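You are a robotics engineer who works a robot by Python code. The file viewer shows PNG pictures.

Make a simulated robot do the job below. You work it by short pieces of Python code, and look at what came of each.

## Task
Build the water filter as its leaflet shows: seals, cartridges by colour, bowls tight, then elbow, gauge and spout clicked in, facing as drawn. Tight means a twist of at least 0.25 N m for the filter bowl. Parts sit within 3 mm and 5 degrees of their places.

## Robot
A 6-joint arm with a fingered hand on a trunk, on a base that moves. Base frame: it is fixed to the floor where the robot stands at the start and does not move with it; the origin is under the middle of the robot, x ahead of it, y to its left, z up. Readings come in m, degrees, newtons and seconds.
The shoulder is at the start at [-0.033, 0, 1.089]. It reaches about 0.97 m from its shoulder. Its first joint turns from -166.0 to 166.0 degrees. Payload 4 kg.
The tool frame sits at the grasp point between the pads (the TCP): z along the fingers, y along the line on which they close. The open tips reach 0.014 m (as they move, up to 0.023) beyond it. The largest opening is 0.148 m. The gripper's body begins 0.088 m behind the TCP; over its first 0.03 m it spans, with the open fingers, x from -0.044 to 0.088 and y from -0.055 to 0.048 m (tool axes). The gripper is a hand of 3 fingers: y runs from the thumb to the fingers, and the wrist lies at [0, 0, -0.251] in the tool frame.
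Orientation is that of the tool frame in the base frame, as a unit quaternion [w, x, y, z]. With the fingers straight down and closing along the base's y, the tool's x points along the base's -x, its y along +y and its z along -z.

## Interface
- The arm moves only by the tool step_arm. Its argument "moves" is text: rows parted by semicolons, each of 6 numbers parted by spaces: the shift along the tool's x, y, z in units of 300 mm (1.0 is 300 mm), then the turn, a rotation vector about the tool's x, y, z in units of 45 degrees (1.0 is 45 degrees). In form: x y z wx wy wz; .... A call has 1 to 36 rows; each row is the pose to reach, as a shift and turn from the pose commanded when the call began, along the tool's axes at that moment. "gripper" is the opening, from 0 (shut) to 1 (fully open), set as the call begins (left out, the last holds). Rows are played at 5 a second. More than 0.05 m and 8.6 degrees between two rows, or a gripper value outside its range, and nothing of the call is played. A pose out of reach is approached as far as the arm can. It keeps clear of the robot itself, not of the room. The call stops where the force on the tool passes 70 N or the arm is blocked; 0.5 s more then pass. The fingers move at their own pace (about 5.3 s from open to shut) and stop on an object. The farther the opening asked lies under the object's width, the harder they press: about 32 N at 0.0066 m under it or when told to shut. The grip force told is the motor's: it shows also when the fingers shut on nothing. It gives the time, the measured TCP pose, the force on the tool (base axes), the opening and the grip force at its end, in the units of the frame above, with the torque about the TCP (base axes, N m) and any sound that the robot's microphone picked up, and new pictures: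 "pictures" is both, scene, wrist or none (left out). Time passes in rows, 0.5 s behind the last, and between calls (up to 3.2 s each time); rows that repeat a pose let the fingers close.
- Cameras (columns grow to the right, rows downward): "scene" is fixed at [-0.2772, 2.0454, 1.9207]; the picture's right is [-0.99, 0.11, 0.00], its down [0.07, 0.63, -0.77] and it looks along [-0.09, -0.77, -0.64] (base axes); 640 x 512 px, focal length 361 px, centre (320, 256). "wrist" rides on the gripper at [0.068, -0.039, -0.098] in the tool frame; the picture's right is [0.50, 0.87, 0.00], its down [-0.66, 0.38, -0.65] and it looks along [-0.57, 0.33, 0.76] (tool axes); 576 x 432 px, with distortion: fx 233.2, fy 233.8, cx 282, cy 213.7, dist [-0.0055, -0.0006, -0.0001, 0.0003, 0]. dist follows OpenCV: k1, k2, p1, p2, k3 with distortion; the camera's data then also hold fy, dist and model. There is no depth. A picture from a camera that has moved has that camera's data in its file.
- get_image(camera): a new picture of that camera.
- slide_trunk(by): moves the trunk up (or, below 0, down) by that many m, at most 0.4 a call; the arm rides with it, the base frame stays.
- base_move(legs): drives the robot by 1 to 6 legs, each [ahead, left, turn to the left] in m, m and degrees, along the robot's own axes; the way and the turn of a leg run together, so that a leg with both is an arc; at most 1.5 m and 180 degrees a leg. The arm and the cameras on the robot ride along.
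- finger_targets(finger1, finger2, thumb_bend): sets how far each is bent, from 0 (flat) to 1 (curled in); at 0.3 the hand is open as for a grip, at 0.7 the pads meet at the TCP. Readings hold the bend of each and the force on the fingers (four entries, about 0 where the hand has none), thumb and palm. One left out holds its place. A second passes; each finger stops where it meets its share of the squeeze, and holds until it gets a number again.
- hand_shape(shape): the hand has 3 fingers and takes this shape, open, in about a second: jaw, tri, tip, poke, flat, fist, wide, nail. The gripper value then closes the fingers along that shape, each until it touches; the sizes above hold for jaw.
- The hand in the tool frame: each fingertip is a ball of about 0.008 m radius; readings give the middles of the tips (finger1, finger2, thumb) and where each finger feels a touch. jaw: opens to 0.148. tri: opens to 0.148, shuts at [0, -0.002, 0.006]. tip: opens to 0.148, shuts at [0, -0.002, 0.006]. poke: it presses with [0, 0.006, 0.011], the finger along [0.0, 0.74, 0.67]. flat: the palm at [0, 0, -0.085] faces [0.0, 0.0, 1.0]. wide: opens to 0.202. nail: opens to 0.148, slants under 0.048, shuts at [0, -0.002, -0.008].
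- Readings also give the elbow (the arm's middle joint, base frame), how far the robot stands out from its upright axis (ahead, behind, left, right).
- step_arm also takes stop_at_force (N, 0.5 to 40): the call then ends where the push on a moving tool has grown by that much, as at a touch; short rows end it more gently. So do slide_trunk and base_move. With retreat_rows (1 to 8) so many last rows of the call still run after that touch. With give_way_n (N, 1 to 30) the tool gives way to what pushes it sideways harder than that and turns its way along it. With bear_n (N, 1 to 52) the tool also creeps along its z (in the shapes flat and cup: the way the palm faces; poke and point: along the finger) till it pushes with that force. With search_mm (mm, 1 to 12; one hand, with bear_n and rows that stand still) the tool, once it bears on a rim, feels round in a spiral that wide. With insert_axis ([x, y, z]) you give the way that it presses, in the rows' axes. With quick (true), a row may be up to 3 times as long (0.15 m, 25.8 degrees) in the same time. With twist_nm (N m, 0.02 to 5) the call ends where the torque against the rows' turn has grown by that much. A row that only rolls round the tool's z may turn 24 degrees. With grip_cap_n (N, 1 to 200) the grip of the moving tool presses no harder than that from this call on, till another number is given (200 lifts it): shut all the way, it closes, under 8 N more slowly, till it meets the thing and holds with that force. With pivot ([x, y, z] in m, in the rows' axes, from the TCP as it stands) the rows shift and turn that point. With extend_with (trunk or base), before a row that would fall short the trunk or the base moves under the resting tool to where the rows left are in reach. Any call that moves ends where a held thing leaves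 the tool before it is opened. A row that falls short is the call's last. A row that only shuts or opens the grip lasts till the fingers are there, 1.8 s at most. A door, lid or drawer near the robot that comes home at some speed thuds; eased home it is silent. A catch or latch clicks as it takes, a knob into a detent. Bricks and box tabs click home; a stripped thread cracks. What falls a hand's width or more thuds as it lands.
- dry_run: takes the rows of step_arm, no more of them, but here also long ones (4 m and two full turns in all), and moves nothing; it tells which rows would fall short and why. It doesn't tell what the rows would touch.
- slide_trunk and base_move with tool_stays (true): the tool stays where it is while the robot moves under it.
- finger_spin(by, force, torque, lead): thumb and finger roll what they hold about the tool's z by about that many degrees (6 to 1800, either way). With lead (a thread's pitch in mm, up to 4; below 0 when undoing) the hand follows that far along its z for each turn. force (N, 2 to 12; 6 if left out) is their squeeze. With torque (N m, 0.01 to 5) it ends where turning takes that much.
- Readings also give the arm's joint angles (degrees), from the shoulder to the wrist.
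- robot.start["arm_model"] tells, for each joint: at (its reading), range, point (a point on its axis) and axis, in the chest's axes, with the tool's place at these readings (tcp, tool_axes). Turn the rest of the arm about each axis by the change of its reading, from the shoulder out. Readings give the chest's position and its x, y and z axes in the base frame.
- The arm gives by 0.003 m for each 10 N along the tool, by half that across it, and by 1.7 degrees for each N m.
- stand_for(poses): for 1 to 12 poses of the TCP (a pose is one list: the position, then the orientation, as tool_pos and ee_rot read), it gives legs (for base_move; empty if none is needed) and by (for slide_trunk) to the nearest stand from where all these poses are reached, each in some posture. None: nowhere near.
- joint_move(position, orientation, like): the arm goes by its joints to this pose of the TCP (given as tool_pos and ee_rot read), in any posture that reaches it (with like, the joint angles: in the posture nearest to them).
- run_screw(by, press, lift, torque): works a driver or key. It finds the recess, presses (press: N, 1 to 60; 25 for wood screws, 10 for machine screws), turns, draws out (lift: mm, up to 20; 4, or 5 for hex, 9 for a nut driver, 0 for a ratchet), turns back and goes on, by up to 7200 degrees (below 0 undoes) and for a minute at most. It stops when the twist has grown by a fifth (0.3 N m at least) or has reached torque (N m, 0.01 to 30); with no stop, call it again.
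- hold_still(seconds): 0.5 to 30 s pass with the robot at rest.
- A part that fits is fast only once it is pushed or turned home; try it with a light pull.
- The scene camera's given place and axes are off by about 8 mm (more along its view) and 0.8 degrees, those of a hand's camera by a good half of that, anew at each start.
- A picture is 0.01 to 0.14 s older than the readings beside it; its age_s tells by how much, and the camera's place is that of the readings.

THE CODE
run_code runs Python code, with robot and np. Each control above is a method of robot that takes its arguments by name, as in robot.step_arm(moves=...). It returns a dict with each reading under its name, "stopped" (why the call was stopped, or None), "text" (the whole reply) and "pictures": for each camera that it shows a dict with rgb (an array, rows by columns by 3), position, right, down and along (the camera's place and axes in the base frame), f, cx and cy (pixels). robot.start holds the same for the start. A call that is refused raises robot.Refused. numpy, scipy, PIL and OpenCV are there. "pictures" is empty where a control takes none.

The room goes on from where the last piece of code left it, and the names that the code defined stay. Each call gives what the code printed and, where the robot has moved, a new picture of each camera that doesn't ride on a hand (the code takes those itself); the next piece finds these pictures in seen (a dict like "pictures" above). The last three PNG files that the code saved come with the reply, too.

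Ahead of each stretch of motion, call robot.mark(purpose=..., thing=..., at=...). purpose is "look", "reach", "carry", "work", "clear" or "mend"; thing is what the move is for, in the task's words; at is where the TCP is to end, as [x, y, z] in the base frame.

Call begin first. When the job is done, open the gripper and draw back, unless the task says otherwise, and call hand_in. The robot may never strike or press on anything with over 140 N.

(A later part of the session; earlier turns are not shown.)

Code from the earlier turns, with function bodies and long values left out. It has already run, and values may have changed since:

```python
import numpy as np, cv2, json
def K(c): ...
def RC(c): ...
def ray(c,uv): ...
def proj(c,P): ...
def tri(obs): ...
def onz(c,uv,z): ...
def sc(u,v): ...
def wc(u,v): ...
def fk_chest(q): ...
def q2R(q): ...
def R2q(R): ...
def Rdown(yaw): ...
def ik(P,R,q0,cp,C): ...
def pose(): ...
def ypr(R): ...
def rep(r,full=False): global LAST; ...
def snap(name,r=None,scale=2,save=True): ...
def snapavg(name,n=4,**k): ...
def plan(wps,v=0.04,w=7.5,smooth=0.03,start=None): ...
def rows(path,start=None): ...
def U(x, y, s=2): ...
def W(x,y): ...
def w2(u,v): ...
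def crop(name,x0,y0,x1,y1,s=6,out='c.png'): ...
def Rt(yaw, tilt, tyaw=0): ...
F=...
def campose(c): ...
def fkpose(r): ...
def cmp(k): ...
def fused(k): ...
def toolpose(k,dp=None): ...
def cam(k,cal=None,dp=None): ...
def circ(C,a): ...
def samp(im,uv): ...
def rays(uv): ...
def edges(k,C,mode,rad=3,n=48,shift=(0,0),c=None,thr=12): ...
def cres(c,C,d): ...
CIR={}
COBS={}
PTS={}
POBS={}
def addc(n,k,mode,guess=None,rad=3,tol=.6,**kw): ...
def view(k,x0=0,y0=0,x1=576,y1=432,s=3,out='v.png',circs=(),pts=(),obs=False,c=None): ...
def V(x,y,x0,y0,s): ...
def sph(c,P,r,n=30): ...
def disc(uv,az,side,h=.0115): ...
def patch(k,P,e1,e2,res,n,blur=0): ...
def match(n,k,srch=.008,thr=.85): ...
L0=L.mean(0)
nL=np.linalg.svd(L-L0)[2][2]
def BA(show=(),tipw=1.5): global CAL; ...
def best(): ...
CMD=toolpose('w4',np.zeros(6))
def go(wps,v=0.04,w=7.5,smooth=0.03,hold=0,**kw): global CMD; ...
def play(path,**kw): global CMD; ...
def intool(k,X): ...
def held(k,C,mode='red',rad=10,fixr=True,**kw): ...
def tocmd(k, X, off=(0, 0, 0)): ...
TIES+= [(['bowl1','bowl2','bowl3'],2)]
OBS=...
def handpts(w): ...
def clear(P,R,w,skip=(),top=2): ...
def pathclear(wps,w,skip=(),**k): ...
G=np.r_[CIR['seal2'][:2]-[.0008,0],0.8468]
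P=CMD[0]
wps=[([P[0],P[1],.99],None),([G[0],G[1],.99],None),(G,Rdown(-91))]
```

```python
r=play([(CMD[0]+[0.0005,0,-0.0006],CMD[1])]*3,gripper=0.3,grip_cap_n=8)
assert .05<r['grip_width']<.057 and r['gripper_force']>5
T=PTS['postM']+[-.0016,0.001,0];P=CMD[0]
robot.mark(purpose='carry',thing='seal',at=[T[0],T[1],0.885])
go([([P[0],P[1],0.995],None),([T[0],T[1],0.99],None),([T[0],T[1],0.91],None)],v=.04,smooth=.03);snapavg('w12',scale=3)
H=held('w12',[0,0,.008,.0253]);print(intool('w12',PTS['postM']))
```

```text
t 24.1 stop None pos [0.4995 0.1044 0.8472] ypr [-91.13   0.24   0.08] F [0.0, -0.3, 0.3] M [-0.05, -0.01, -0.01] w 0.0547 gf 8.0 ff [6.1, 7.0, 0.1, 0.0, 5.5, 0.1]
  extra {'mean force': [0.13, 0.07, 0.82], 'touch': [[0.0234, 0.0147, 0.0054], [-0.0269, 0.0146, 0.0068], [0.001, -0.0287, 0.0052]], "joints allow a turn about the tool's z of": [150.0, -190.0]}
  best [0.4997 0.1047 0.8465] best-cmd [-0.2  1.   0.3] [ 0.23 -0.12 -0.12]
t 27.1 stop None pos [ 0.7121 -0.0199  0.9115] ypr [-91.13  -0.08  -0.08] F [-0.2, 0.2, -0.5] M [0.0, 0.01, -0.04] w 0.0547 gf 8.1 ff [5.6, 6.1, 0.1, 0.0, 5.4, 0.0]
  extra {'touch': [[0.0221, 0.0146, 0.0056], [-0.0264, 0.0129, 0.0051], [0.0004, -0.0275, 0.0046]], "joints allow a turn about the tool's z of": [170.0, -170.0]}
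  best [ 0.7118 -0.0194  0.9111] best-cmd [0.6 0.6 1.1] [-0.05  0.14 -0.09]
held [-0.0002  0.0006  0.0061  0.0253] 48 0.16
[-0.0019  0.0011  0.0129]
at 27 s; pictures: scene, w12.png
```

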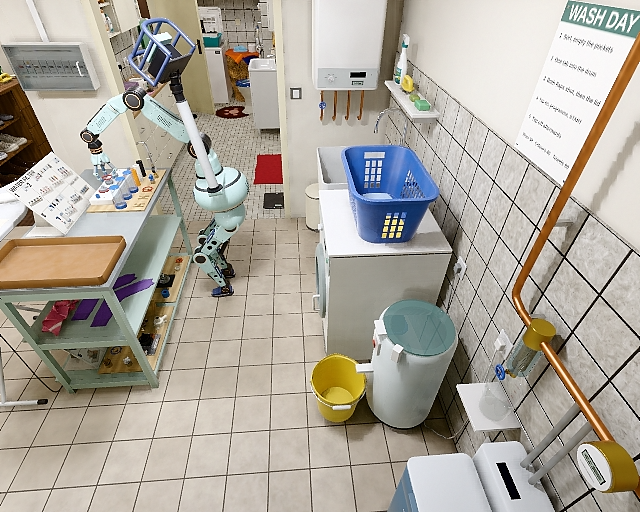

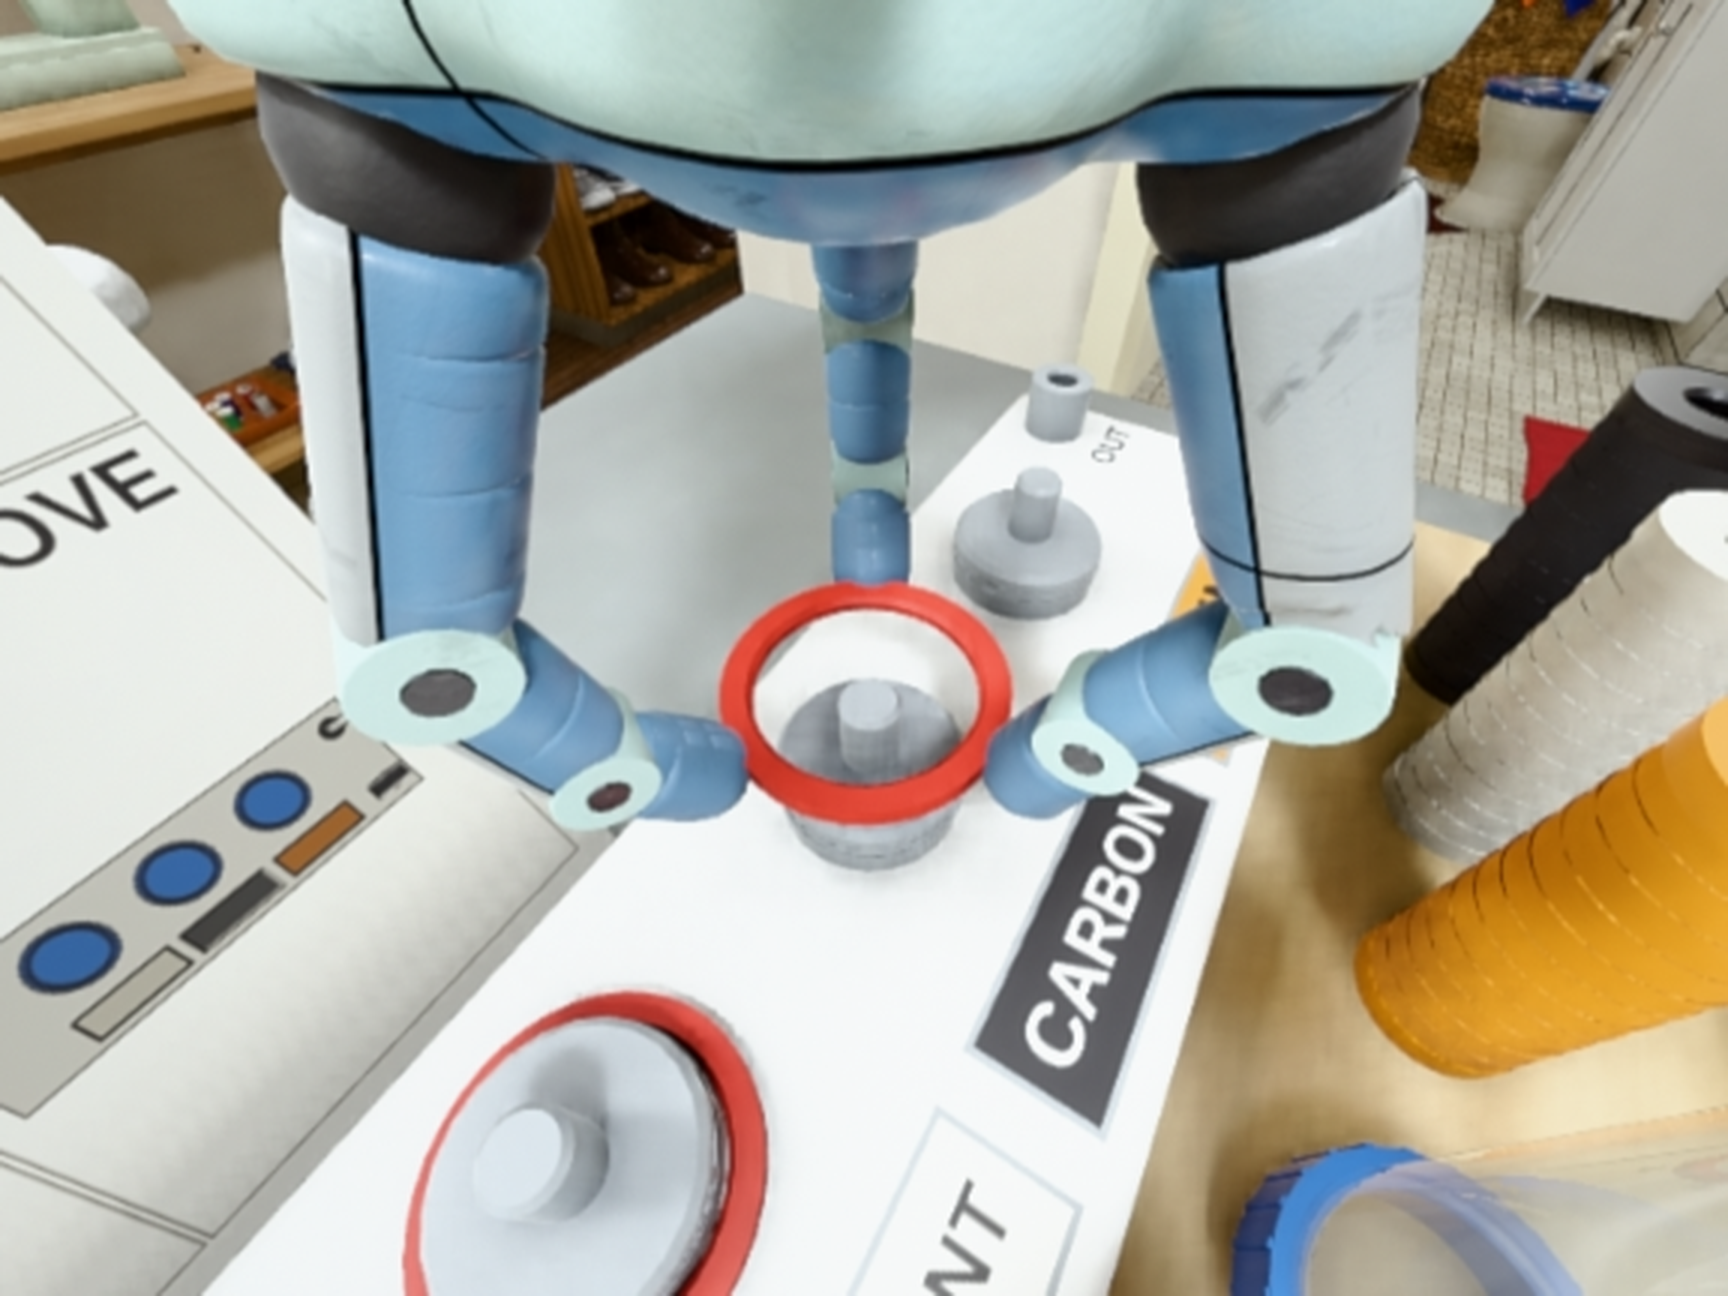

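```python
print([match(n,'w12',.005) for n in('H3','H4','H9')])
addc('sockOut','w12','dark',U(1063,379,3),rad=2)
for n,uv in[('postL',(518,1158)),('postM',(868,702)),('postR',(1039,483))]: POBS[n,'w12']=np.array(U(*uv,3))
BA(('w12','postL','postM','postR','sockOut'))
print(intool('w12',PTS['postM']))
T=tocmd('w12',[*PTS['postM'][:2],0.8845],(-0.0002,0.0006,0));print(T-CMD[0])
assert np.linalg.norm((T-CMD[0])[:2])<.004
r=go([(T+[0,0,.016],None),(T,None)],v=.005,smooth=0,stop_at_force=4);snapavg('w13')
```

```text
[0.98, 0.96, 0.92]
sockOut w12 47 [ 0.7261 -0.1871  0.8861  0.0047] rms 0.24 med 97.6
cost 112.2 CAL [ 3.1998 -4.0677 -3.512 ] [ 0.2335 -0.1772  0.2047] sd [0.4069 0.451  0.6449] [0.0629 0.0709 0.0761]
w12 [ 0.4 -0.4  0.3] [-0.05 -0.01  0.03]
sockOut [ 0.727  -0.1887  0.8861  0.0047] [0.5 0.5 0.7 0.1]
postL [0.7171 0.0671 0.8984] [0.5 0.4 0.7] [1.5, 0.4, 0.8, 0.1, 0.0, 0.2]
postM [ 0.713  -0.021   0.8984] [0.4 0.5 0.7] [0.8, 0.6, 0.2, 0.5, 0.3, 0.3]
postR [ 0.709  -0.1086  0.8984] [0.5 0.6 0.7] [0.8, 0.7, 0.8, 0.5]
[-0.0014  0.0009  0.0129]
[ 0.0003 -0.0012 -0.0268]
t 28.8 stop None pos [ 0.7116 -0.0204  0.8856] ypr [-91.13   0.     0.  ] F [0.0, 0.8, 0.7] M [0.01, -0.06, 0.02] w 0.0551 gf 6.9 ff [6.0, 6.3, 0.0, 0.1, 5.8, 0.0]
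  extra {'touch': [[0.0241, 0.0141, 0.0046], [-0.0265, 0.0132, 0.0056], [0.0016, -0.0279, 0.0049]], "joints allow a turn about the tool's z of": [170.0, -170.0]}
  best [ 0.7113 -0.0211  0.884 ] best-cmd [-0.3  0.2  0.8] [-0.03  0.05 -0.09]
at 29 s; pictures: scene, w13.png
```

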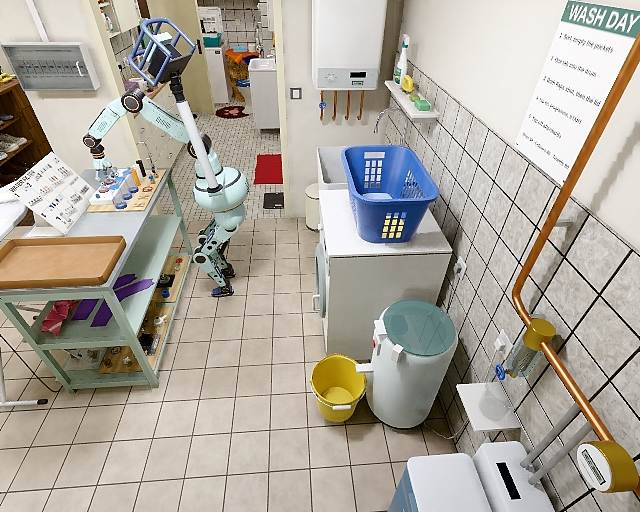

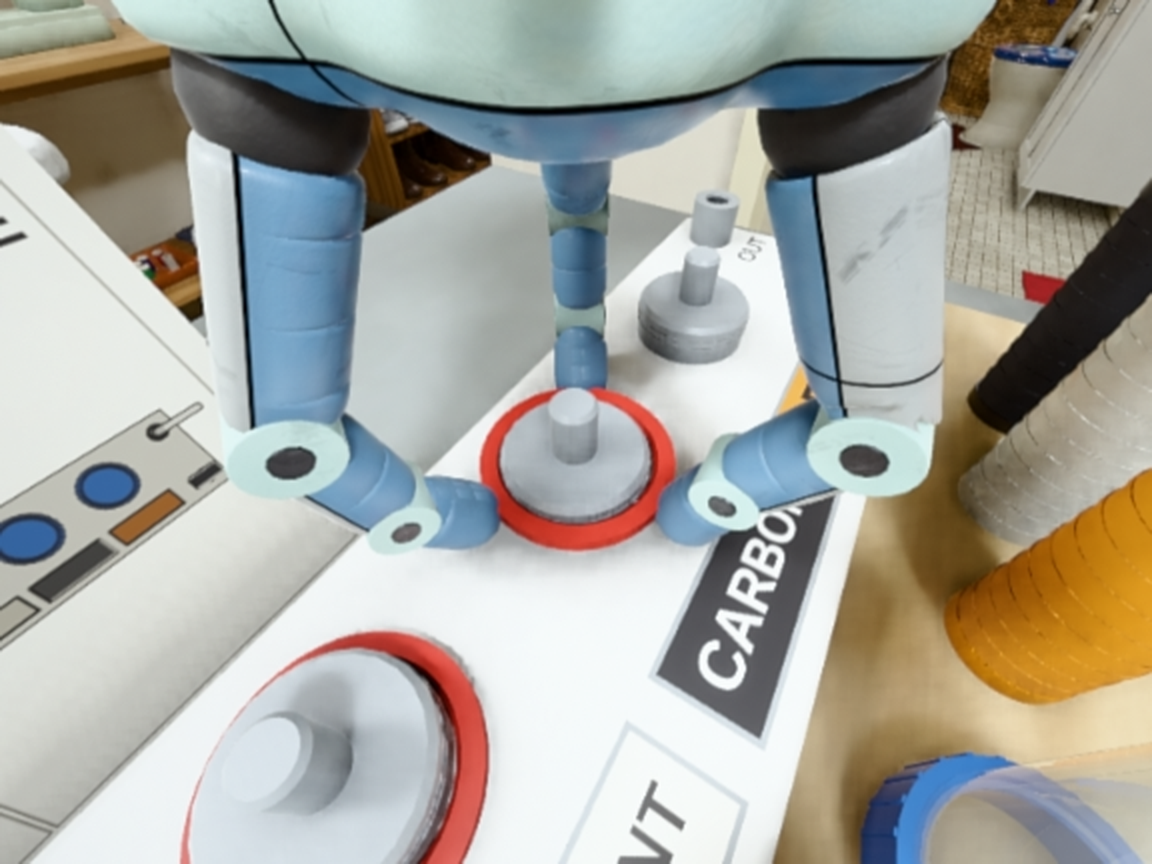

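```python
robot.mark(purpose='clear',thing='seal',at=list(CMD[0]+[0,0,.002]))
r=play([(CMD[0]+[0.0005,0,.001],CMD[1]),(CMD[0]+[0.0005,0,.002],CMD[1])],gripper=.47);snapavg('w14',n=1)
G=np.r_[CIR['seal1'][:2]-[.0008,0],0.8466];P=CMD[0]
robot.mark(purpose='reach',thing='seal',at=list(G))
wps=[([P[0],P[1],.99],None),([G[0]-.003,G[1],.99],None),(G+[-.002,0,.03],Rdown(-91))]
print(pathclear(wps,.07,('bossM','postM')))
path=plan(wps,start=CMD);path+=plan([(G,None)],v=.012,start=path[-1])
play(path);snapavg('w15')
H=held('w15',[0,0,.008,.0253])
```

```text
t 29.7 stop None pos [ 0.7126 -0.02    0.8847] ypr [-91.13   0.08   0.08] F [0.2, 1.0, 0.1] M [-0.02, 0.02, 0.0] w 0.0686 gf 0.0 ff [0.1, 0.0, 0.1, 0.1, 0.0, 0.0]
  extra {"joints allow a turn about the tool's z of": [170.0, -170.0]}
  best [ 0.7121 -0.021   0.8847] best-cmd [ 0.   0.3 -0.5] [ 0.01 -0.04 -0.09]
(17.7, 'bowl1')
t 33.4 stop None pos [0.4937 0.02   0.8482] ypr [-91.13  -0.08  -0.08] F [0.3, -0.5, -0.3] M [-0.01, 0.0, 0.04] w 0.0692 gf 0.0 ff [0.0, 0.0, 0.1, 0.0, 0.0, 0.0]
  extra {"joints allow a turn about the tool's z of": [160.0, -180.0]}
  best [0.4943 0.0196 0.8477] best-cmd [-1.2  0.7  1.1] [-0.08  0.08 -0.1 ]
held [-0.0008  0.0016  0.0081  0.0253] 48 0.28
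at 33 s; pictures: scene, w14.png, w15.png
```

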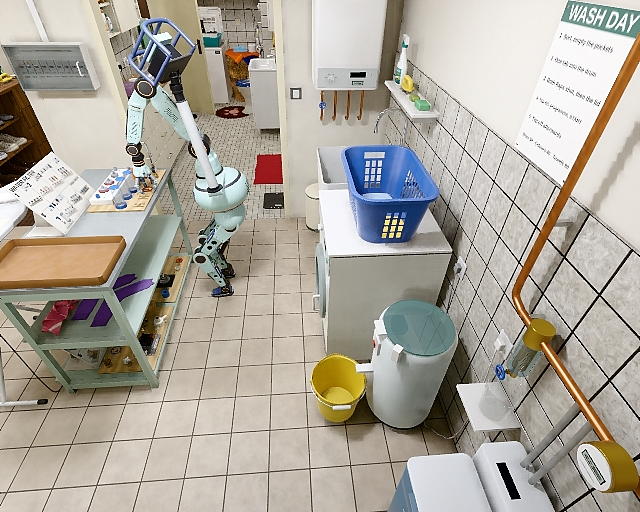

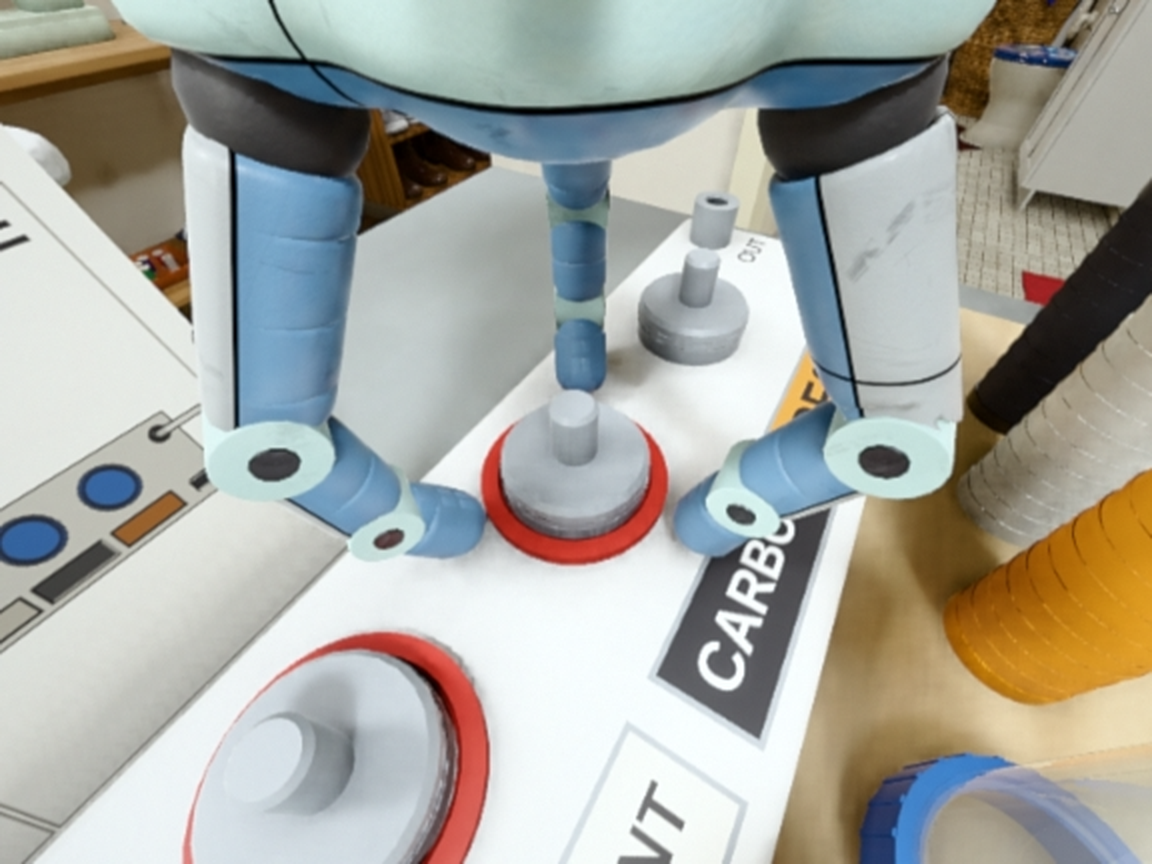

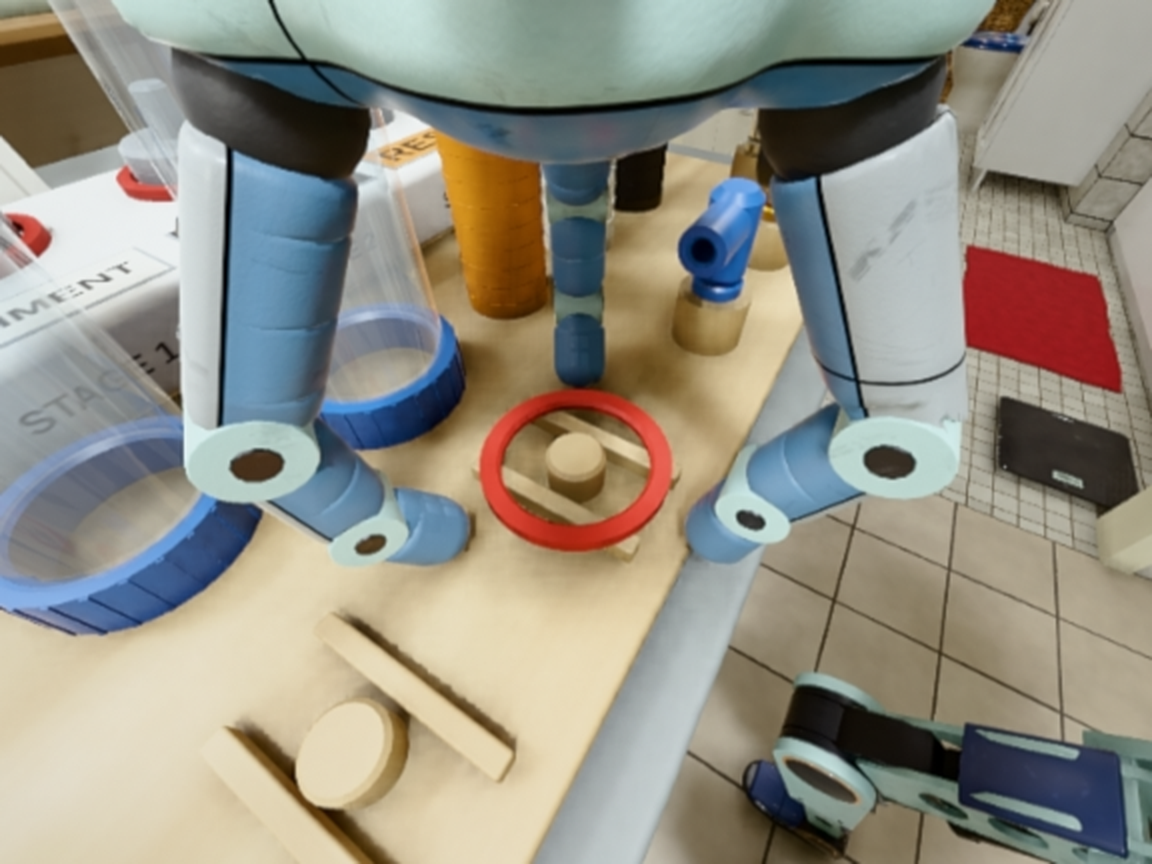

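```python
r=play([(CMD[0]+[0.0003,0,-0.0003],CMD[1])]*3,gripper=0.3,grip_cap_n=8)
assert .05<r['grip_width']<.057 and r['gripper_force']>5
T=PTS['postR']+[-.0012,0.0,0];P=CMD[0]
robot.mark(purpose='carry',thing='seal',at=[T[0],T[1],0.885])
go([([P[0]-.002,P[1],0.99],None),([T[0],T[1],0.975],None),([T[0],T[1],0.91],None)],v=.04,smooth=.03);snapavg('w16',scale=3)
H=held('w16',[0,0,.008,.0253]);print(intool('w16',PTS['postR']))
```

```text
t 34.6 stop None pos [0.4954 0.0197 0.8469] ypr [-91.13   0.08   0.08] F [-0.4, 0.3, 0.1] M [-0.01, 0.02, -0.01] w 0.0516 gf 8.0 ff [7.0, 6.4, 0.0, 0.0, 6.2, 0.1]
  extra {'mean force': [-0.13, -0.24, 0.15], 'touch': [[0.0248, 0.0142, 0.0053], [-0.0251, 0.0127, 0.0053], [0.0004, -0.0272, 0.0057]], "joints allow a turn about the tool's z of": [160.0, -180.0]}
  best [0.4955 0.0197 0.8467] best-cmd [-0.2  0.8  0.4] [ 0.03 -0.05 -0.09]
t 37.6 stop None pos [ 0.7104 -0.1078  0.911 ] ypr [-91.13   0.08  -0.08] F [0.2, 0.6, 0.4] M [-0.01, 0.0, 0.01] w 0.0516 gf 8.5 ff [6.8, 6.4, 0.0, 0.0, 6.4, 0.0]
  extra {'touch': [[0.0252, 0.0146, 0.006], [-0.0247, 0.0125, 0.0047], [0.0003, -0.0264, 0.0054]], "joints allow a turn about the tool's z of": [180.0, -160.0]}
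  best [ 0.7096 -0.1079  0.9109] best-cmd [1.7 0.7 0.9] [ 0.03  0.1  -0.08]
held [0.0014 0.001  0.0059 0.0253] 48 0.39
[-0.0011 -0.0005  0.0125]
at 38 s; pictures: scene, w16.png
```

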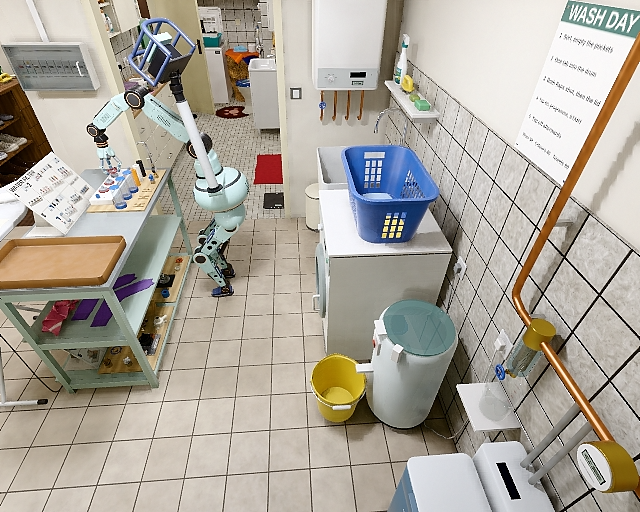

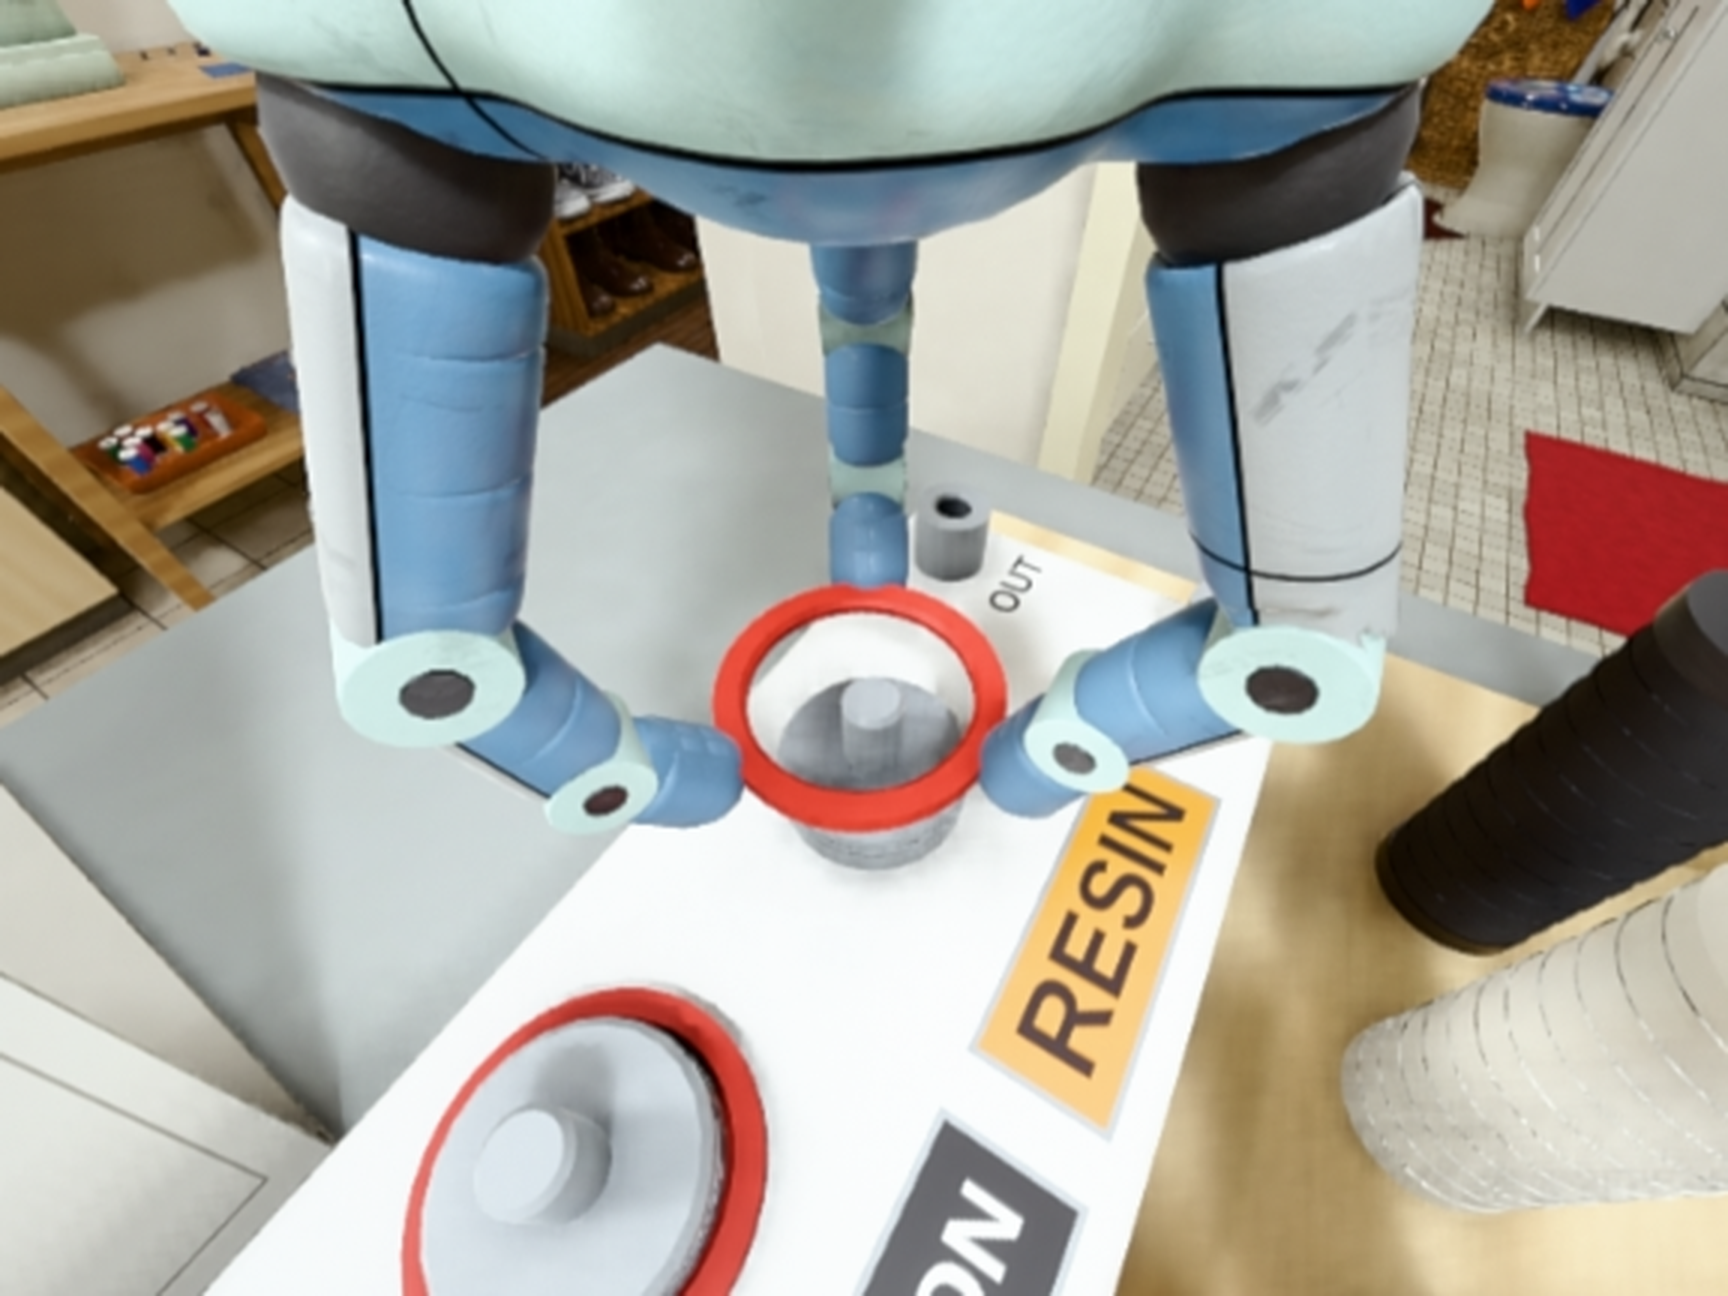

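```python
print([match(n,'w16',.005) for n in('H6','H7','H9')])
addc('sockOut','w16','dark',U(954,507,3),rad=2)
for n,uv in[('postM',(519,1160)),('postR',(872,701))]: POBS[n,'w16']=np.array(U(*uv,3))
BA(('w16','postL','postM','postR','sockOut'))
print(intool('w16',PTS['postR']))
T=tocmd('w16',[*PTS['postR'][:2],0.8845],(0.0011,0.001,0));print(T-CMD[0])
assert np.linalg.norm((T-CMD[0])[:2])<.004
r=go([(T+[0,0,.016],None),(T,None)],v=.005,smooth=0,stop_at_force=4);snapavg('w17',n=1)
if best()[0][2]<.8865:
    robot.mark(purpose='clear',thing='seal',at=list(CMD[0]+[0,0,.002]))
    r=play([(CMD[0]+[0,0,.001],CMD[1]),(CMD[0]+[0,0,.002],CMD[1])],gripper=.46);snapavg('w18')
```

```text
[0.97, 0.91, 0.78]
sockOut w16 48 [ 0.7276 -0.1894  0.8861  0.0049] rms 0.22 med 100.6
cost 118.4 CAL [ 3.2552 -4.1484 -3.4993] [ 0.2046 -0.1736  0.1856] sd [0.3951 0.4437 0.6404] [0.0609 0.07   0.0735]
w16 [-0.4  0.1 -0.5] [-0.02 -0.    0.04]
sockOut [ 0.727  -0.1887  0.8862  0.0048] [0.4 0.4 0.7 0.1]
postL [0.7171 0.0672 0.8987] [0.5 0.4 0.7] [1.6, 0.5, 0.8, 0.1, 0.1, 0.2]
postM [ 0.7131 -0.0208  0.8987] [0.4 0.4 0.7] [1.0, 0.4, 0.3, 0.6, 0.3, 0.3, 0.3]
postR [ 0.7091 -0.1087  0.8987] [0.4 0.5 0.7] [0.8, 0.7, 0.7, 0.6, 0.2]
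[-0.0013  0.      0.0117]
[-0.001  -0.0024 -0.0259]
t 39.4 stop None pos [ 0.7072 -0.1104  0.8859] ypr [-91.13   0.08  -0.08] F [-0.5, 0.6, 0.5] M [0.01, 0.01, 0.0] w 0.0522 gf 8.1 ff [7.1, 6.3, 0.0, 0.0, 7.5, 0.0]
  extra {'touch': [[0.0242, 0.0146, 0.0055], [-0.0252, 0.013, 0.0056], [0.0008, -0.027, 0.0053]], "joints allow a turn about the tool's z of": [180.0, -160.0]}
  best [ 0.7067 -0.1101  0.8849] best-cmd [-0.   0.8  0.8] [ 0.05  0.09 -0.09]
t 40.7 stop None pos [ 0.7064 -0.1101  0.8879] ypr [-91.13   0.08   0.08] F [-0.2, 0.0, 0.1] M [-0.04, -0.02, 0.02] w 0.0679 gf 0.0 ff [0.0, 0.1, 0.1, 0.0, 0.1, 0.0]
  extra {"joints allow a turn about the tool's z of": [180.0, -160.0]}
  best [ 0.7066 -0.1102  0.8869] best-cmd [-0.2  0.7  0.8] [ 0.   -0.03 -0.05]
at 41 s; pictures: scene, w17.png, w18.png
```

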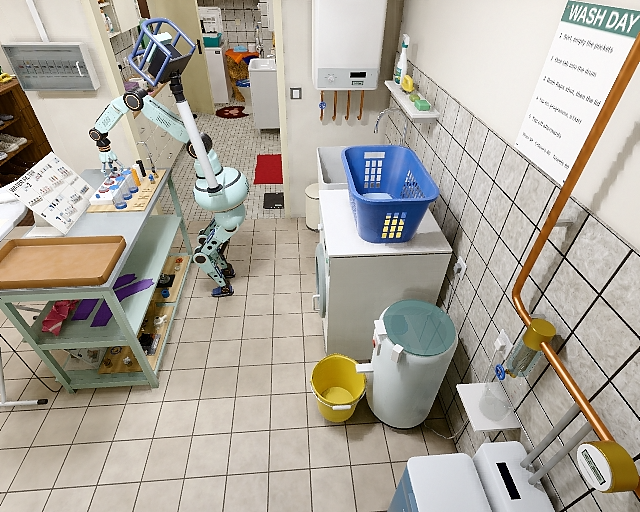

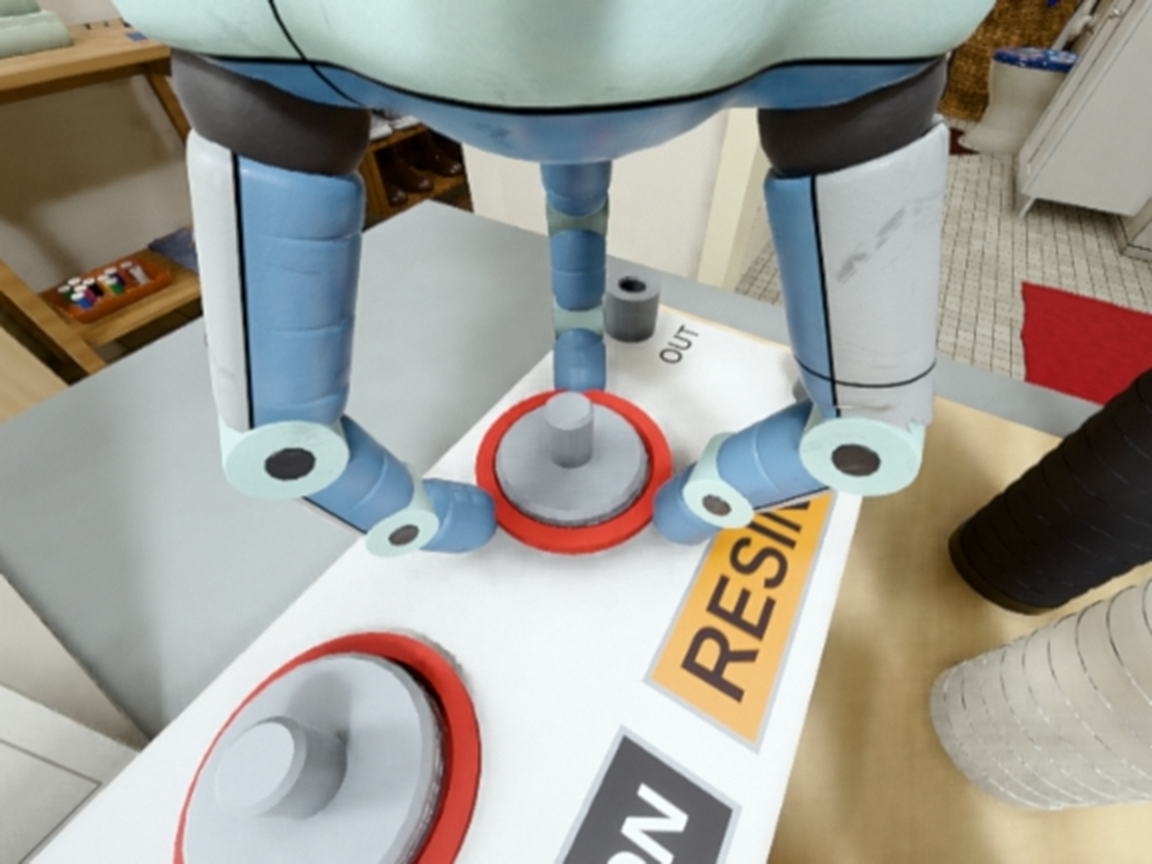

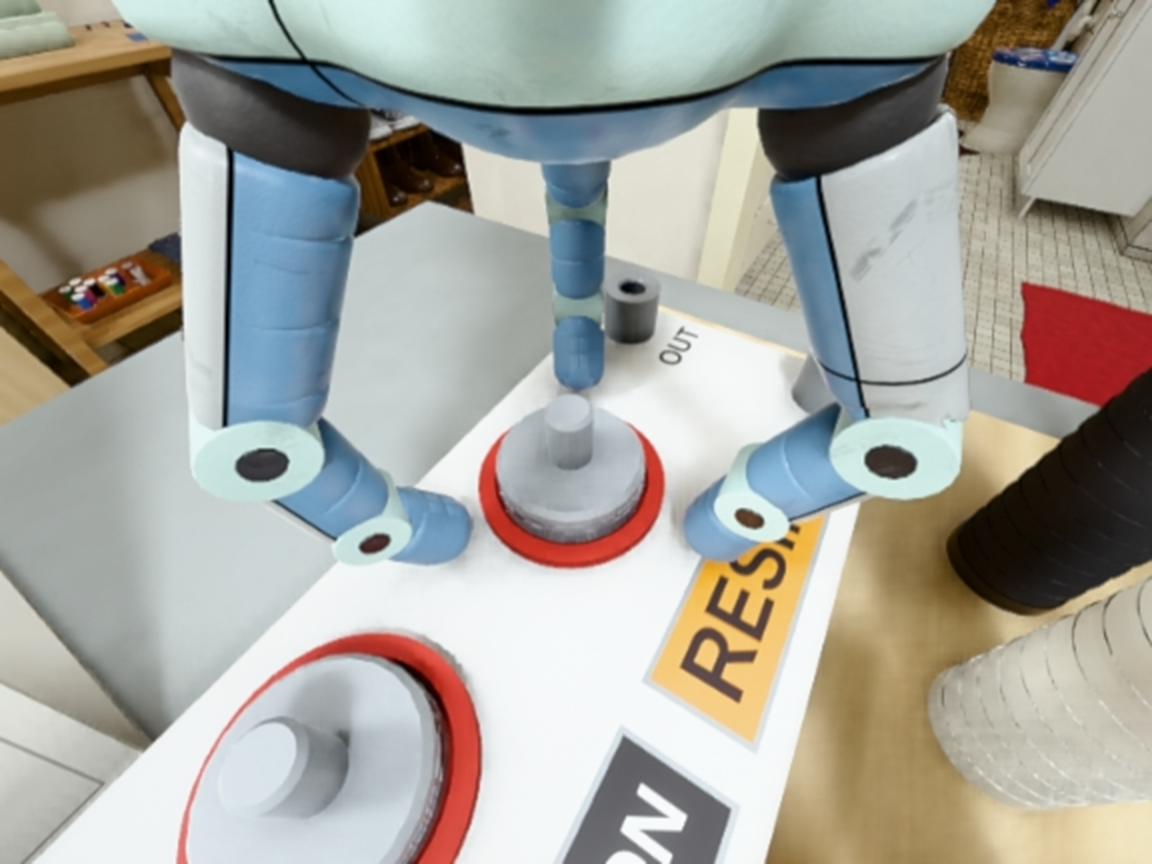

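```python
print('tip',tri([(cam('w1'),V(718,712,140,50,5)),(cam('w0'),w2(955,490)),(cam('w2'),U(1062,722))]))
def bestyaw(P,w,skip,ys=range(-240,61,10)):
    return [(y,)+clear(P,Rdown(y),w,skip,1)[0] for y in ys]
for n,sk in[('white',()),('orange',()),('white',('orange',)),('black',('white',)),('orange',('white',))]:
    print(n,sk,[(a,b,c) for a,b,c in bestyaw([*OBS[n][:2],.921],.046,(n,)+sk,range(-160,1,10))])
view('w2',160,300,460,432,5,'v.png',circs=[[*CIR[n][:2],z,.017] for n in('orange','white','black') for z in(.9277,.831)])
```

```text
tip (array([ 0.5731, -0.2294,  1.0097]), [0.24, 0.3, 1.07])
white () [(-160, -3.0, 'orange'), (-150, 1.3, 'black'), (-140, -6.0, 'black'), (-130, -9.5, 'black'), (-120, -10.7, 'black'), (-110, -8.9, 'black'), (-100, -2.7, 'black'), (-90, 1.0, 'orange'), (-80, -6.4, 'orange'), (-70, -10.0, 'orange'), (-60, -11.2, 'orange'), (-50, -9.0, 'orange'), (-40, -3.0, 'orange'), (-30, 1.3, 'black'), (-20, -6.0, 'black'), (-10, -9.5, 'black'), (0, -10.7, 'black')]
orange () [(-160, -7.2, 'bowl1'), (-150, 1.0, 'white'), (-140, -6.4, 'white'), (-130, -10.0, 'white'), (-120, -11.2, 'white'), (-110, -9.0, 'white'), (-100, -3.0, 'white'), (-90, -5.1, 'bowl1'), (-80, -11.9, 'bowl1'), (-70, -17.0, 'bowl1'), (-60, -17.0, 'bowl1'), (-50, -13.5, 'bowl1'), (-40, -7.2, 'bowl1'), (-30, 1.0, 'white'), (-20, -6.4, 'white'), (-10, -10.0, 'white'), (0, -11.2, 'white')]
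white ('orange',) [(-160, 9.2, 'black'), (-150, 1.3, 'black'), (-140, -6.0, 'black'), (-130, -9.5, 'black'), (-120, -10.7, 'black'), (-110, -8.9, 'black'), (-100, -2.7, 'black'), (-90, 5.0, 'black'), (-80, 13.0, 'black'), (-70, 20.4, 'black'), (-60, 23.6, 'black'), (-50, 17.0, 'black'), (-40, 9.2, 'black'), (-30, 1.3, 'black'), (-20, -6.0, 'black'), (-10, -9.5, 'black'), (0, -10.7, 'black')]
black ('white',) [(-160, -9.1, 'spout_a'), (-150, -8.3, 'spout_a'), (-140, -9.1, 'spout_a'), (-130, -8.3, 'spout_a'), (-120, -9.1, 'spout_a'), (-110, -8.3, 'spout_a'), (-100, -9.1, 'spout_a'), (-90, -8.3, 'spout_a'), (-80, -9.1, 'spout_a'), (-70, -8.3, 'spout_a'), (-60, -9.1, 'spout_a'), (-50, -8.3, 'spout_a'), (-40, -9.1, 'spout_a'), (-30, -8.3, 'spout_a'), (-20, -9.1, 'spout_a'), (-10, -8.3, 'spout_a'), (0, -12.7, 'spout')]
orange ('white',) [(-160, -7.2, 'bowl1'), (-150, 2.0, 'bowl1'), (-140, 11.5, 'bowl1'), (-130, 20.8, 'bowl1'), (-120, 22.9, 'bowl1'), (-110, 13.7, 'bowl1'), (-100, 4.2, 'bowl1'), (-90, -5.1, 'bowl1'), (-80, -11.9, 'bowl1'), (-70, -17.0, 'bowl1'), (-60, -17.0, 'bowl1'), (-50, -13.5, 'bowl1'), (-40, -7.2, 'bowl1'), (-30, 2.0, 'bowl1'), (-20, 11.5, 'bowl1'), (-10, 20.8, 'bowl1'), (0, 22.9, 'bowl1')]
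at 41 s; pictures: v.png
```

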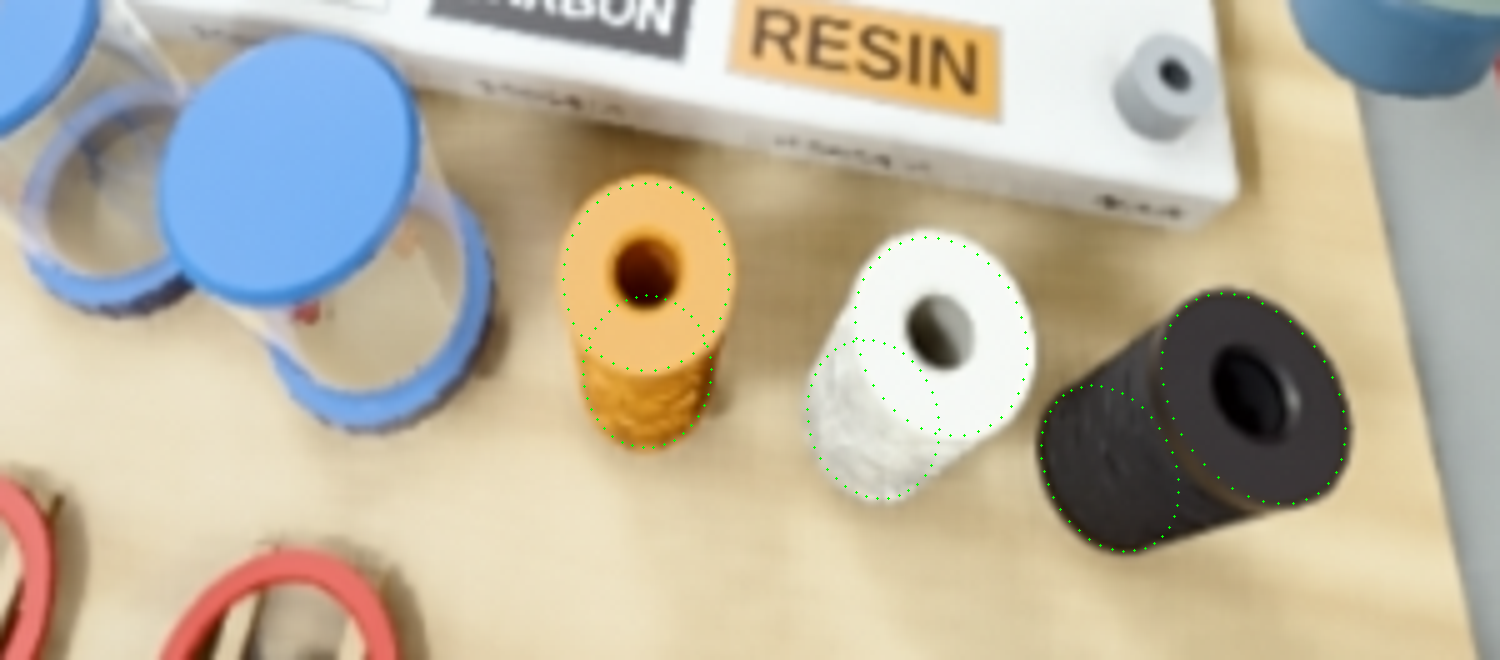

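```python
G=np.r_[CIR['white'][:2],0.920];P=CMD[0]
robot.mark(purpose='reach',thing='white (sediment) cartridge',at=list(G))
wps=[([P[0],P[1],.972],None),([G[0]+.002,G[1],.962],Rdown(-92.5))]
print(pathclear(wps,.06,('bossR','postR')))
go(wps,gripper=.33);snapavg('w19',scale=3)
```

```text
(13.5, 'sockOut')
t 42.5 stop None pos [ 0.5703 -0.1142  0.9627] ypr [-92.27   0.     0.  ] F [0.4, -0.1, 0.0] M [-0.01, 0.02, -0.01] w 0.0472 gf 0.1 ff [0.0, 0.0, 0.0, 0.1, 0.0, 0.0]
  extra {"joints allow a turn about the tool's z of": [180.0, -150.0]}
  best [ 0.5712 -0.114   0.9624] best-cmd [-1.5  0.1  0.4] [-0.    0.    0.24]
at 43 s; pictures: scene, w19.png
```

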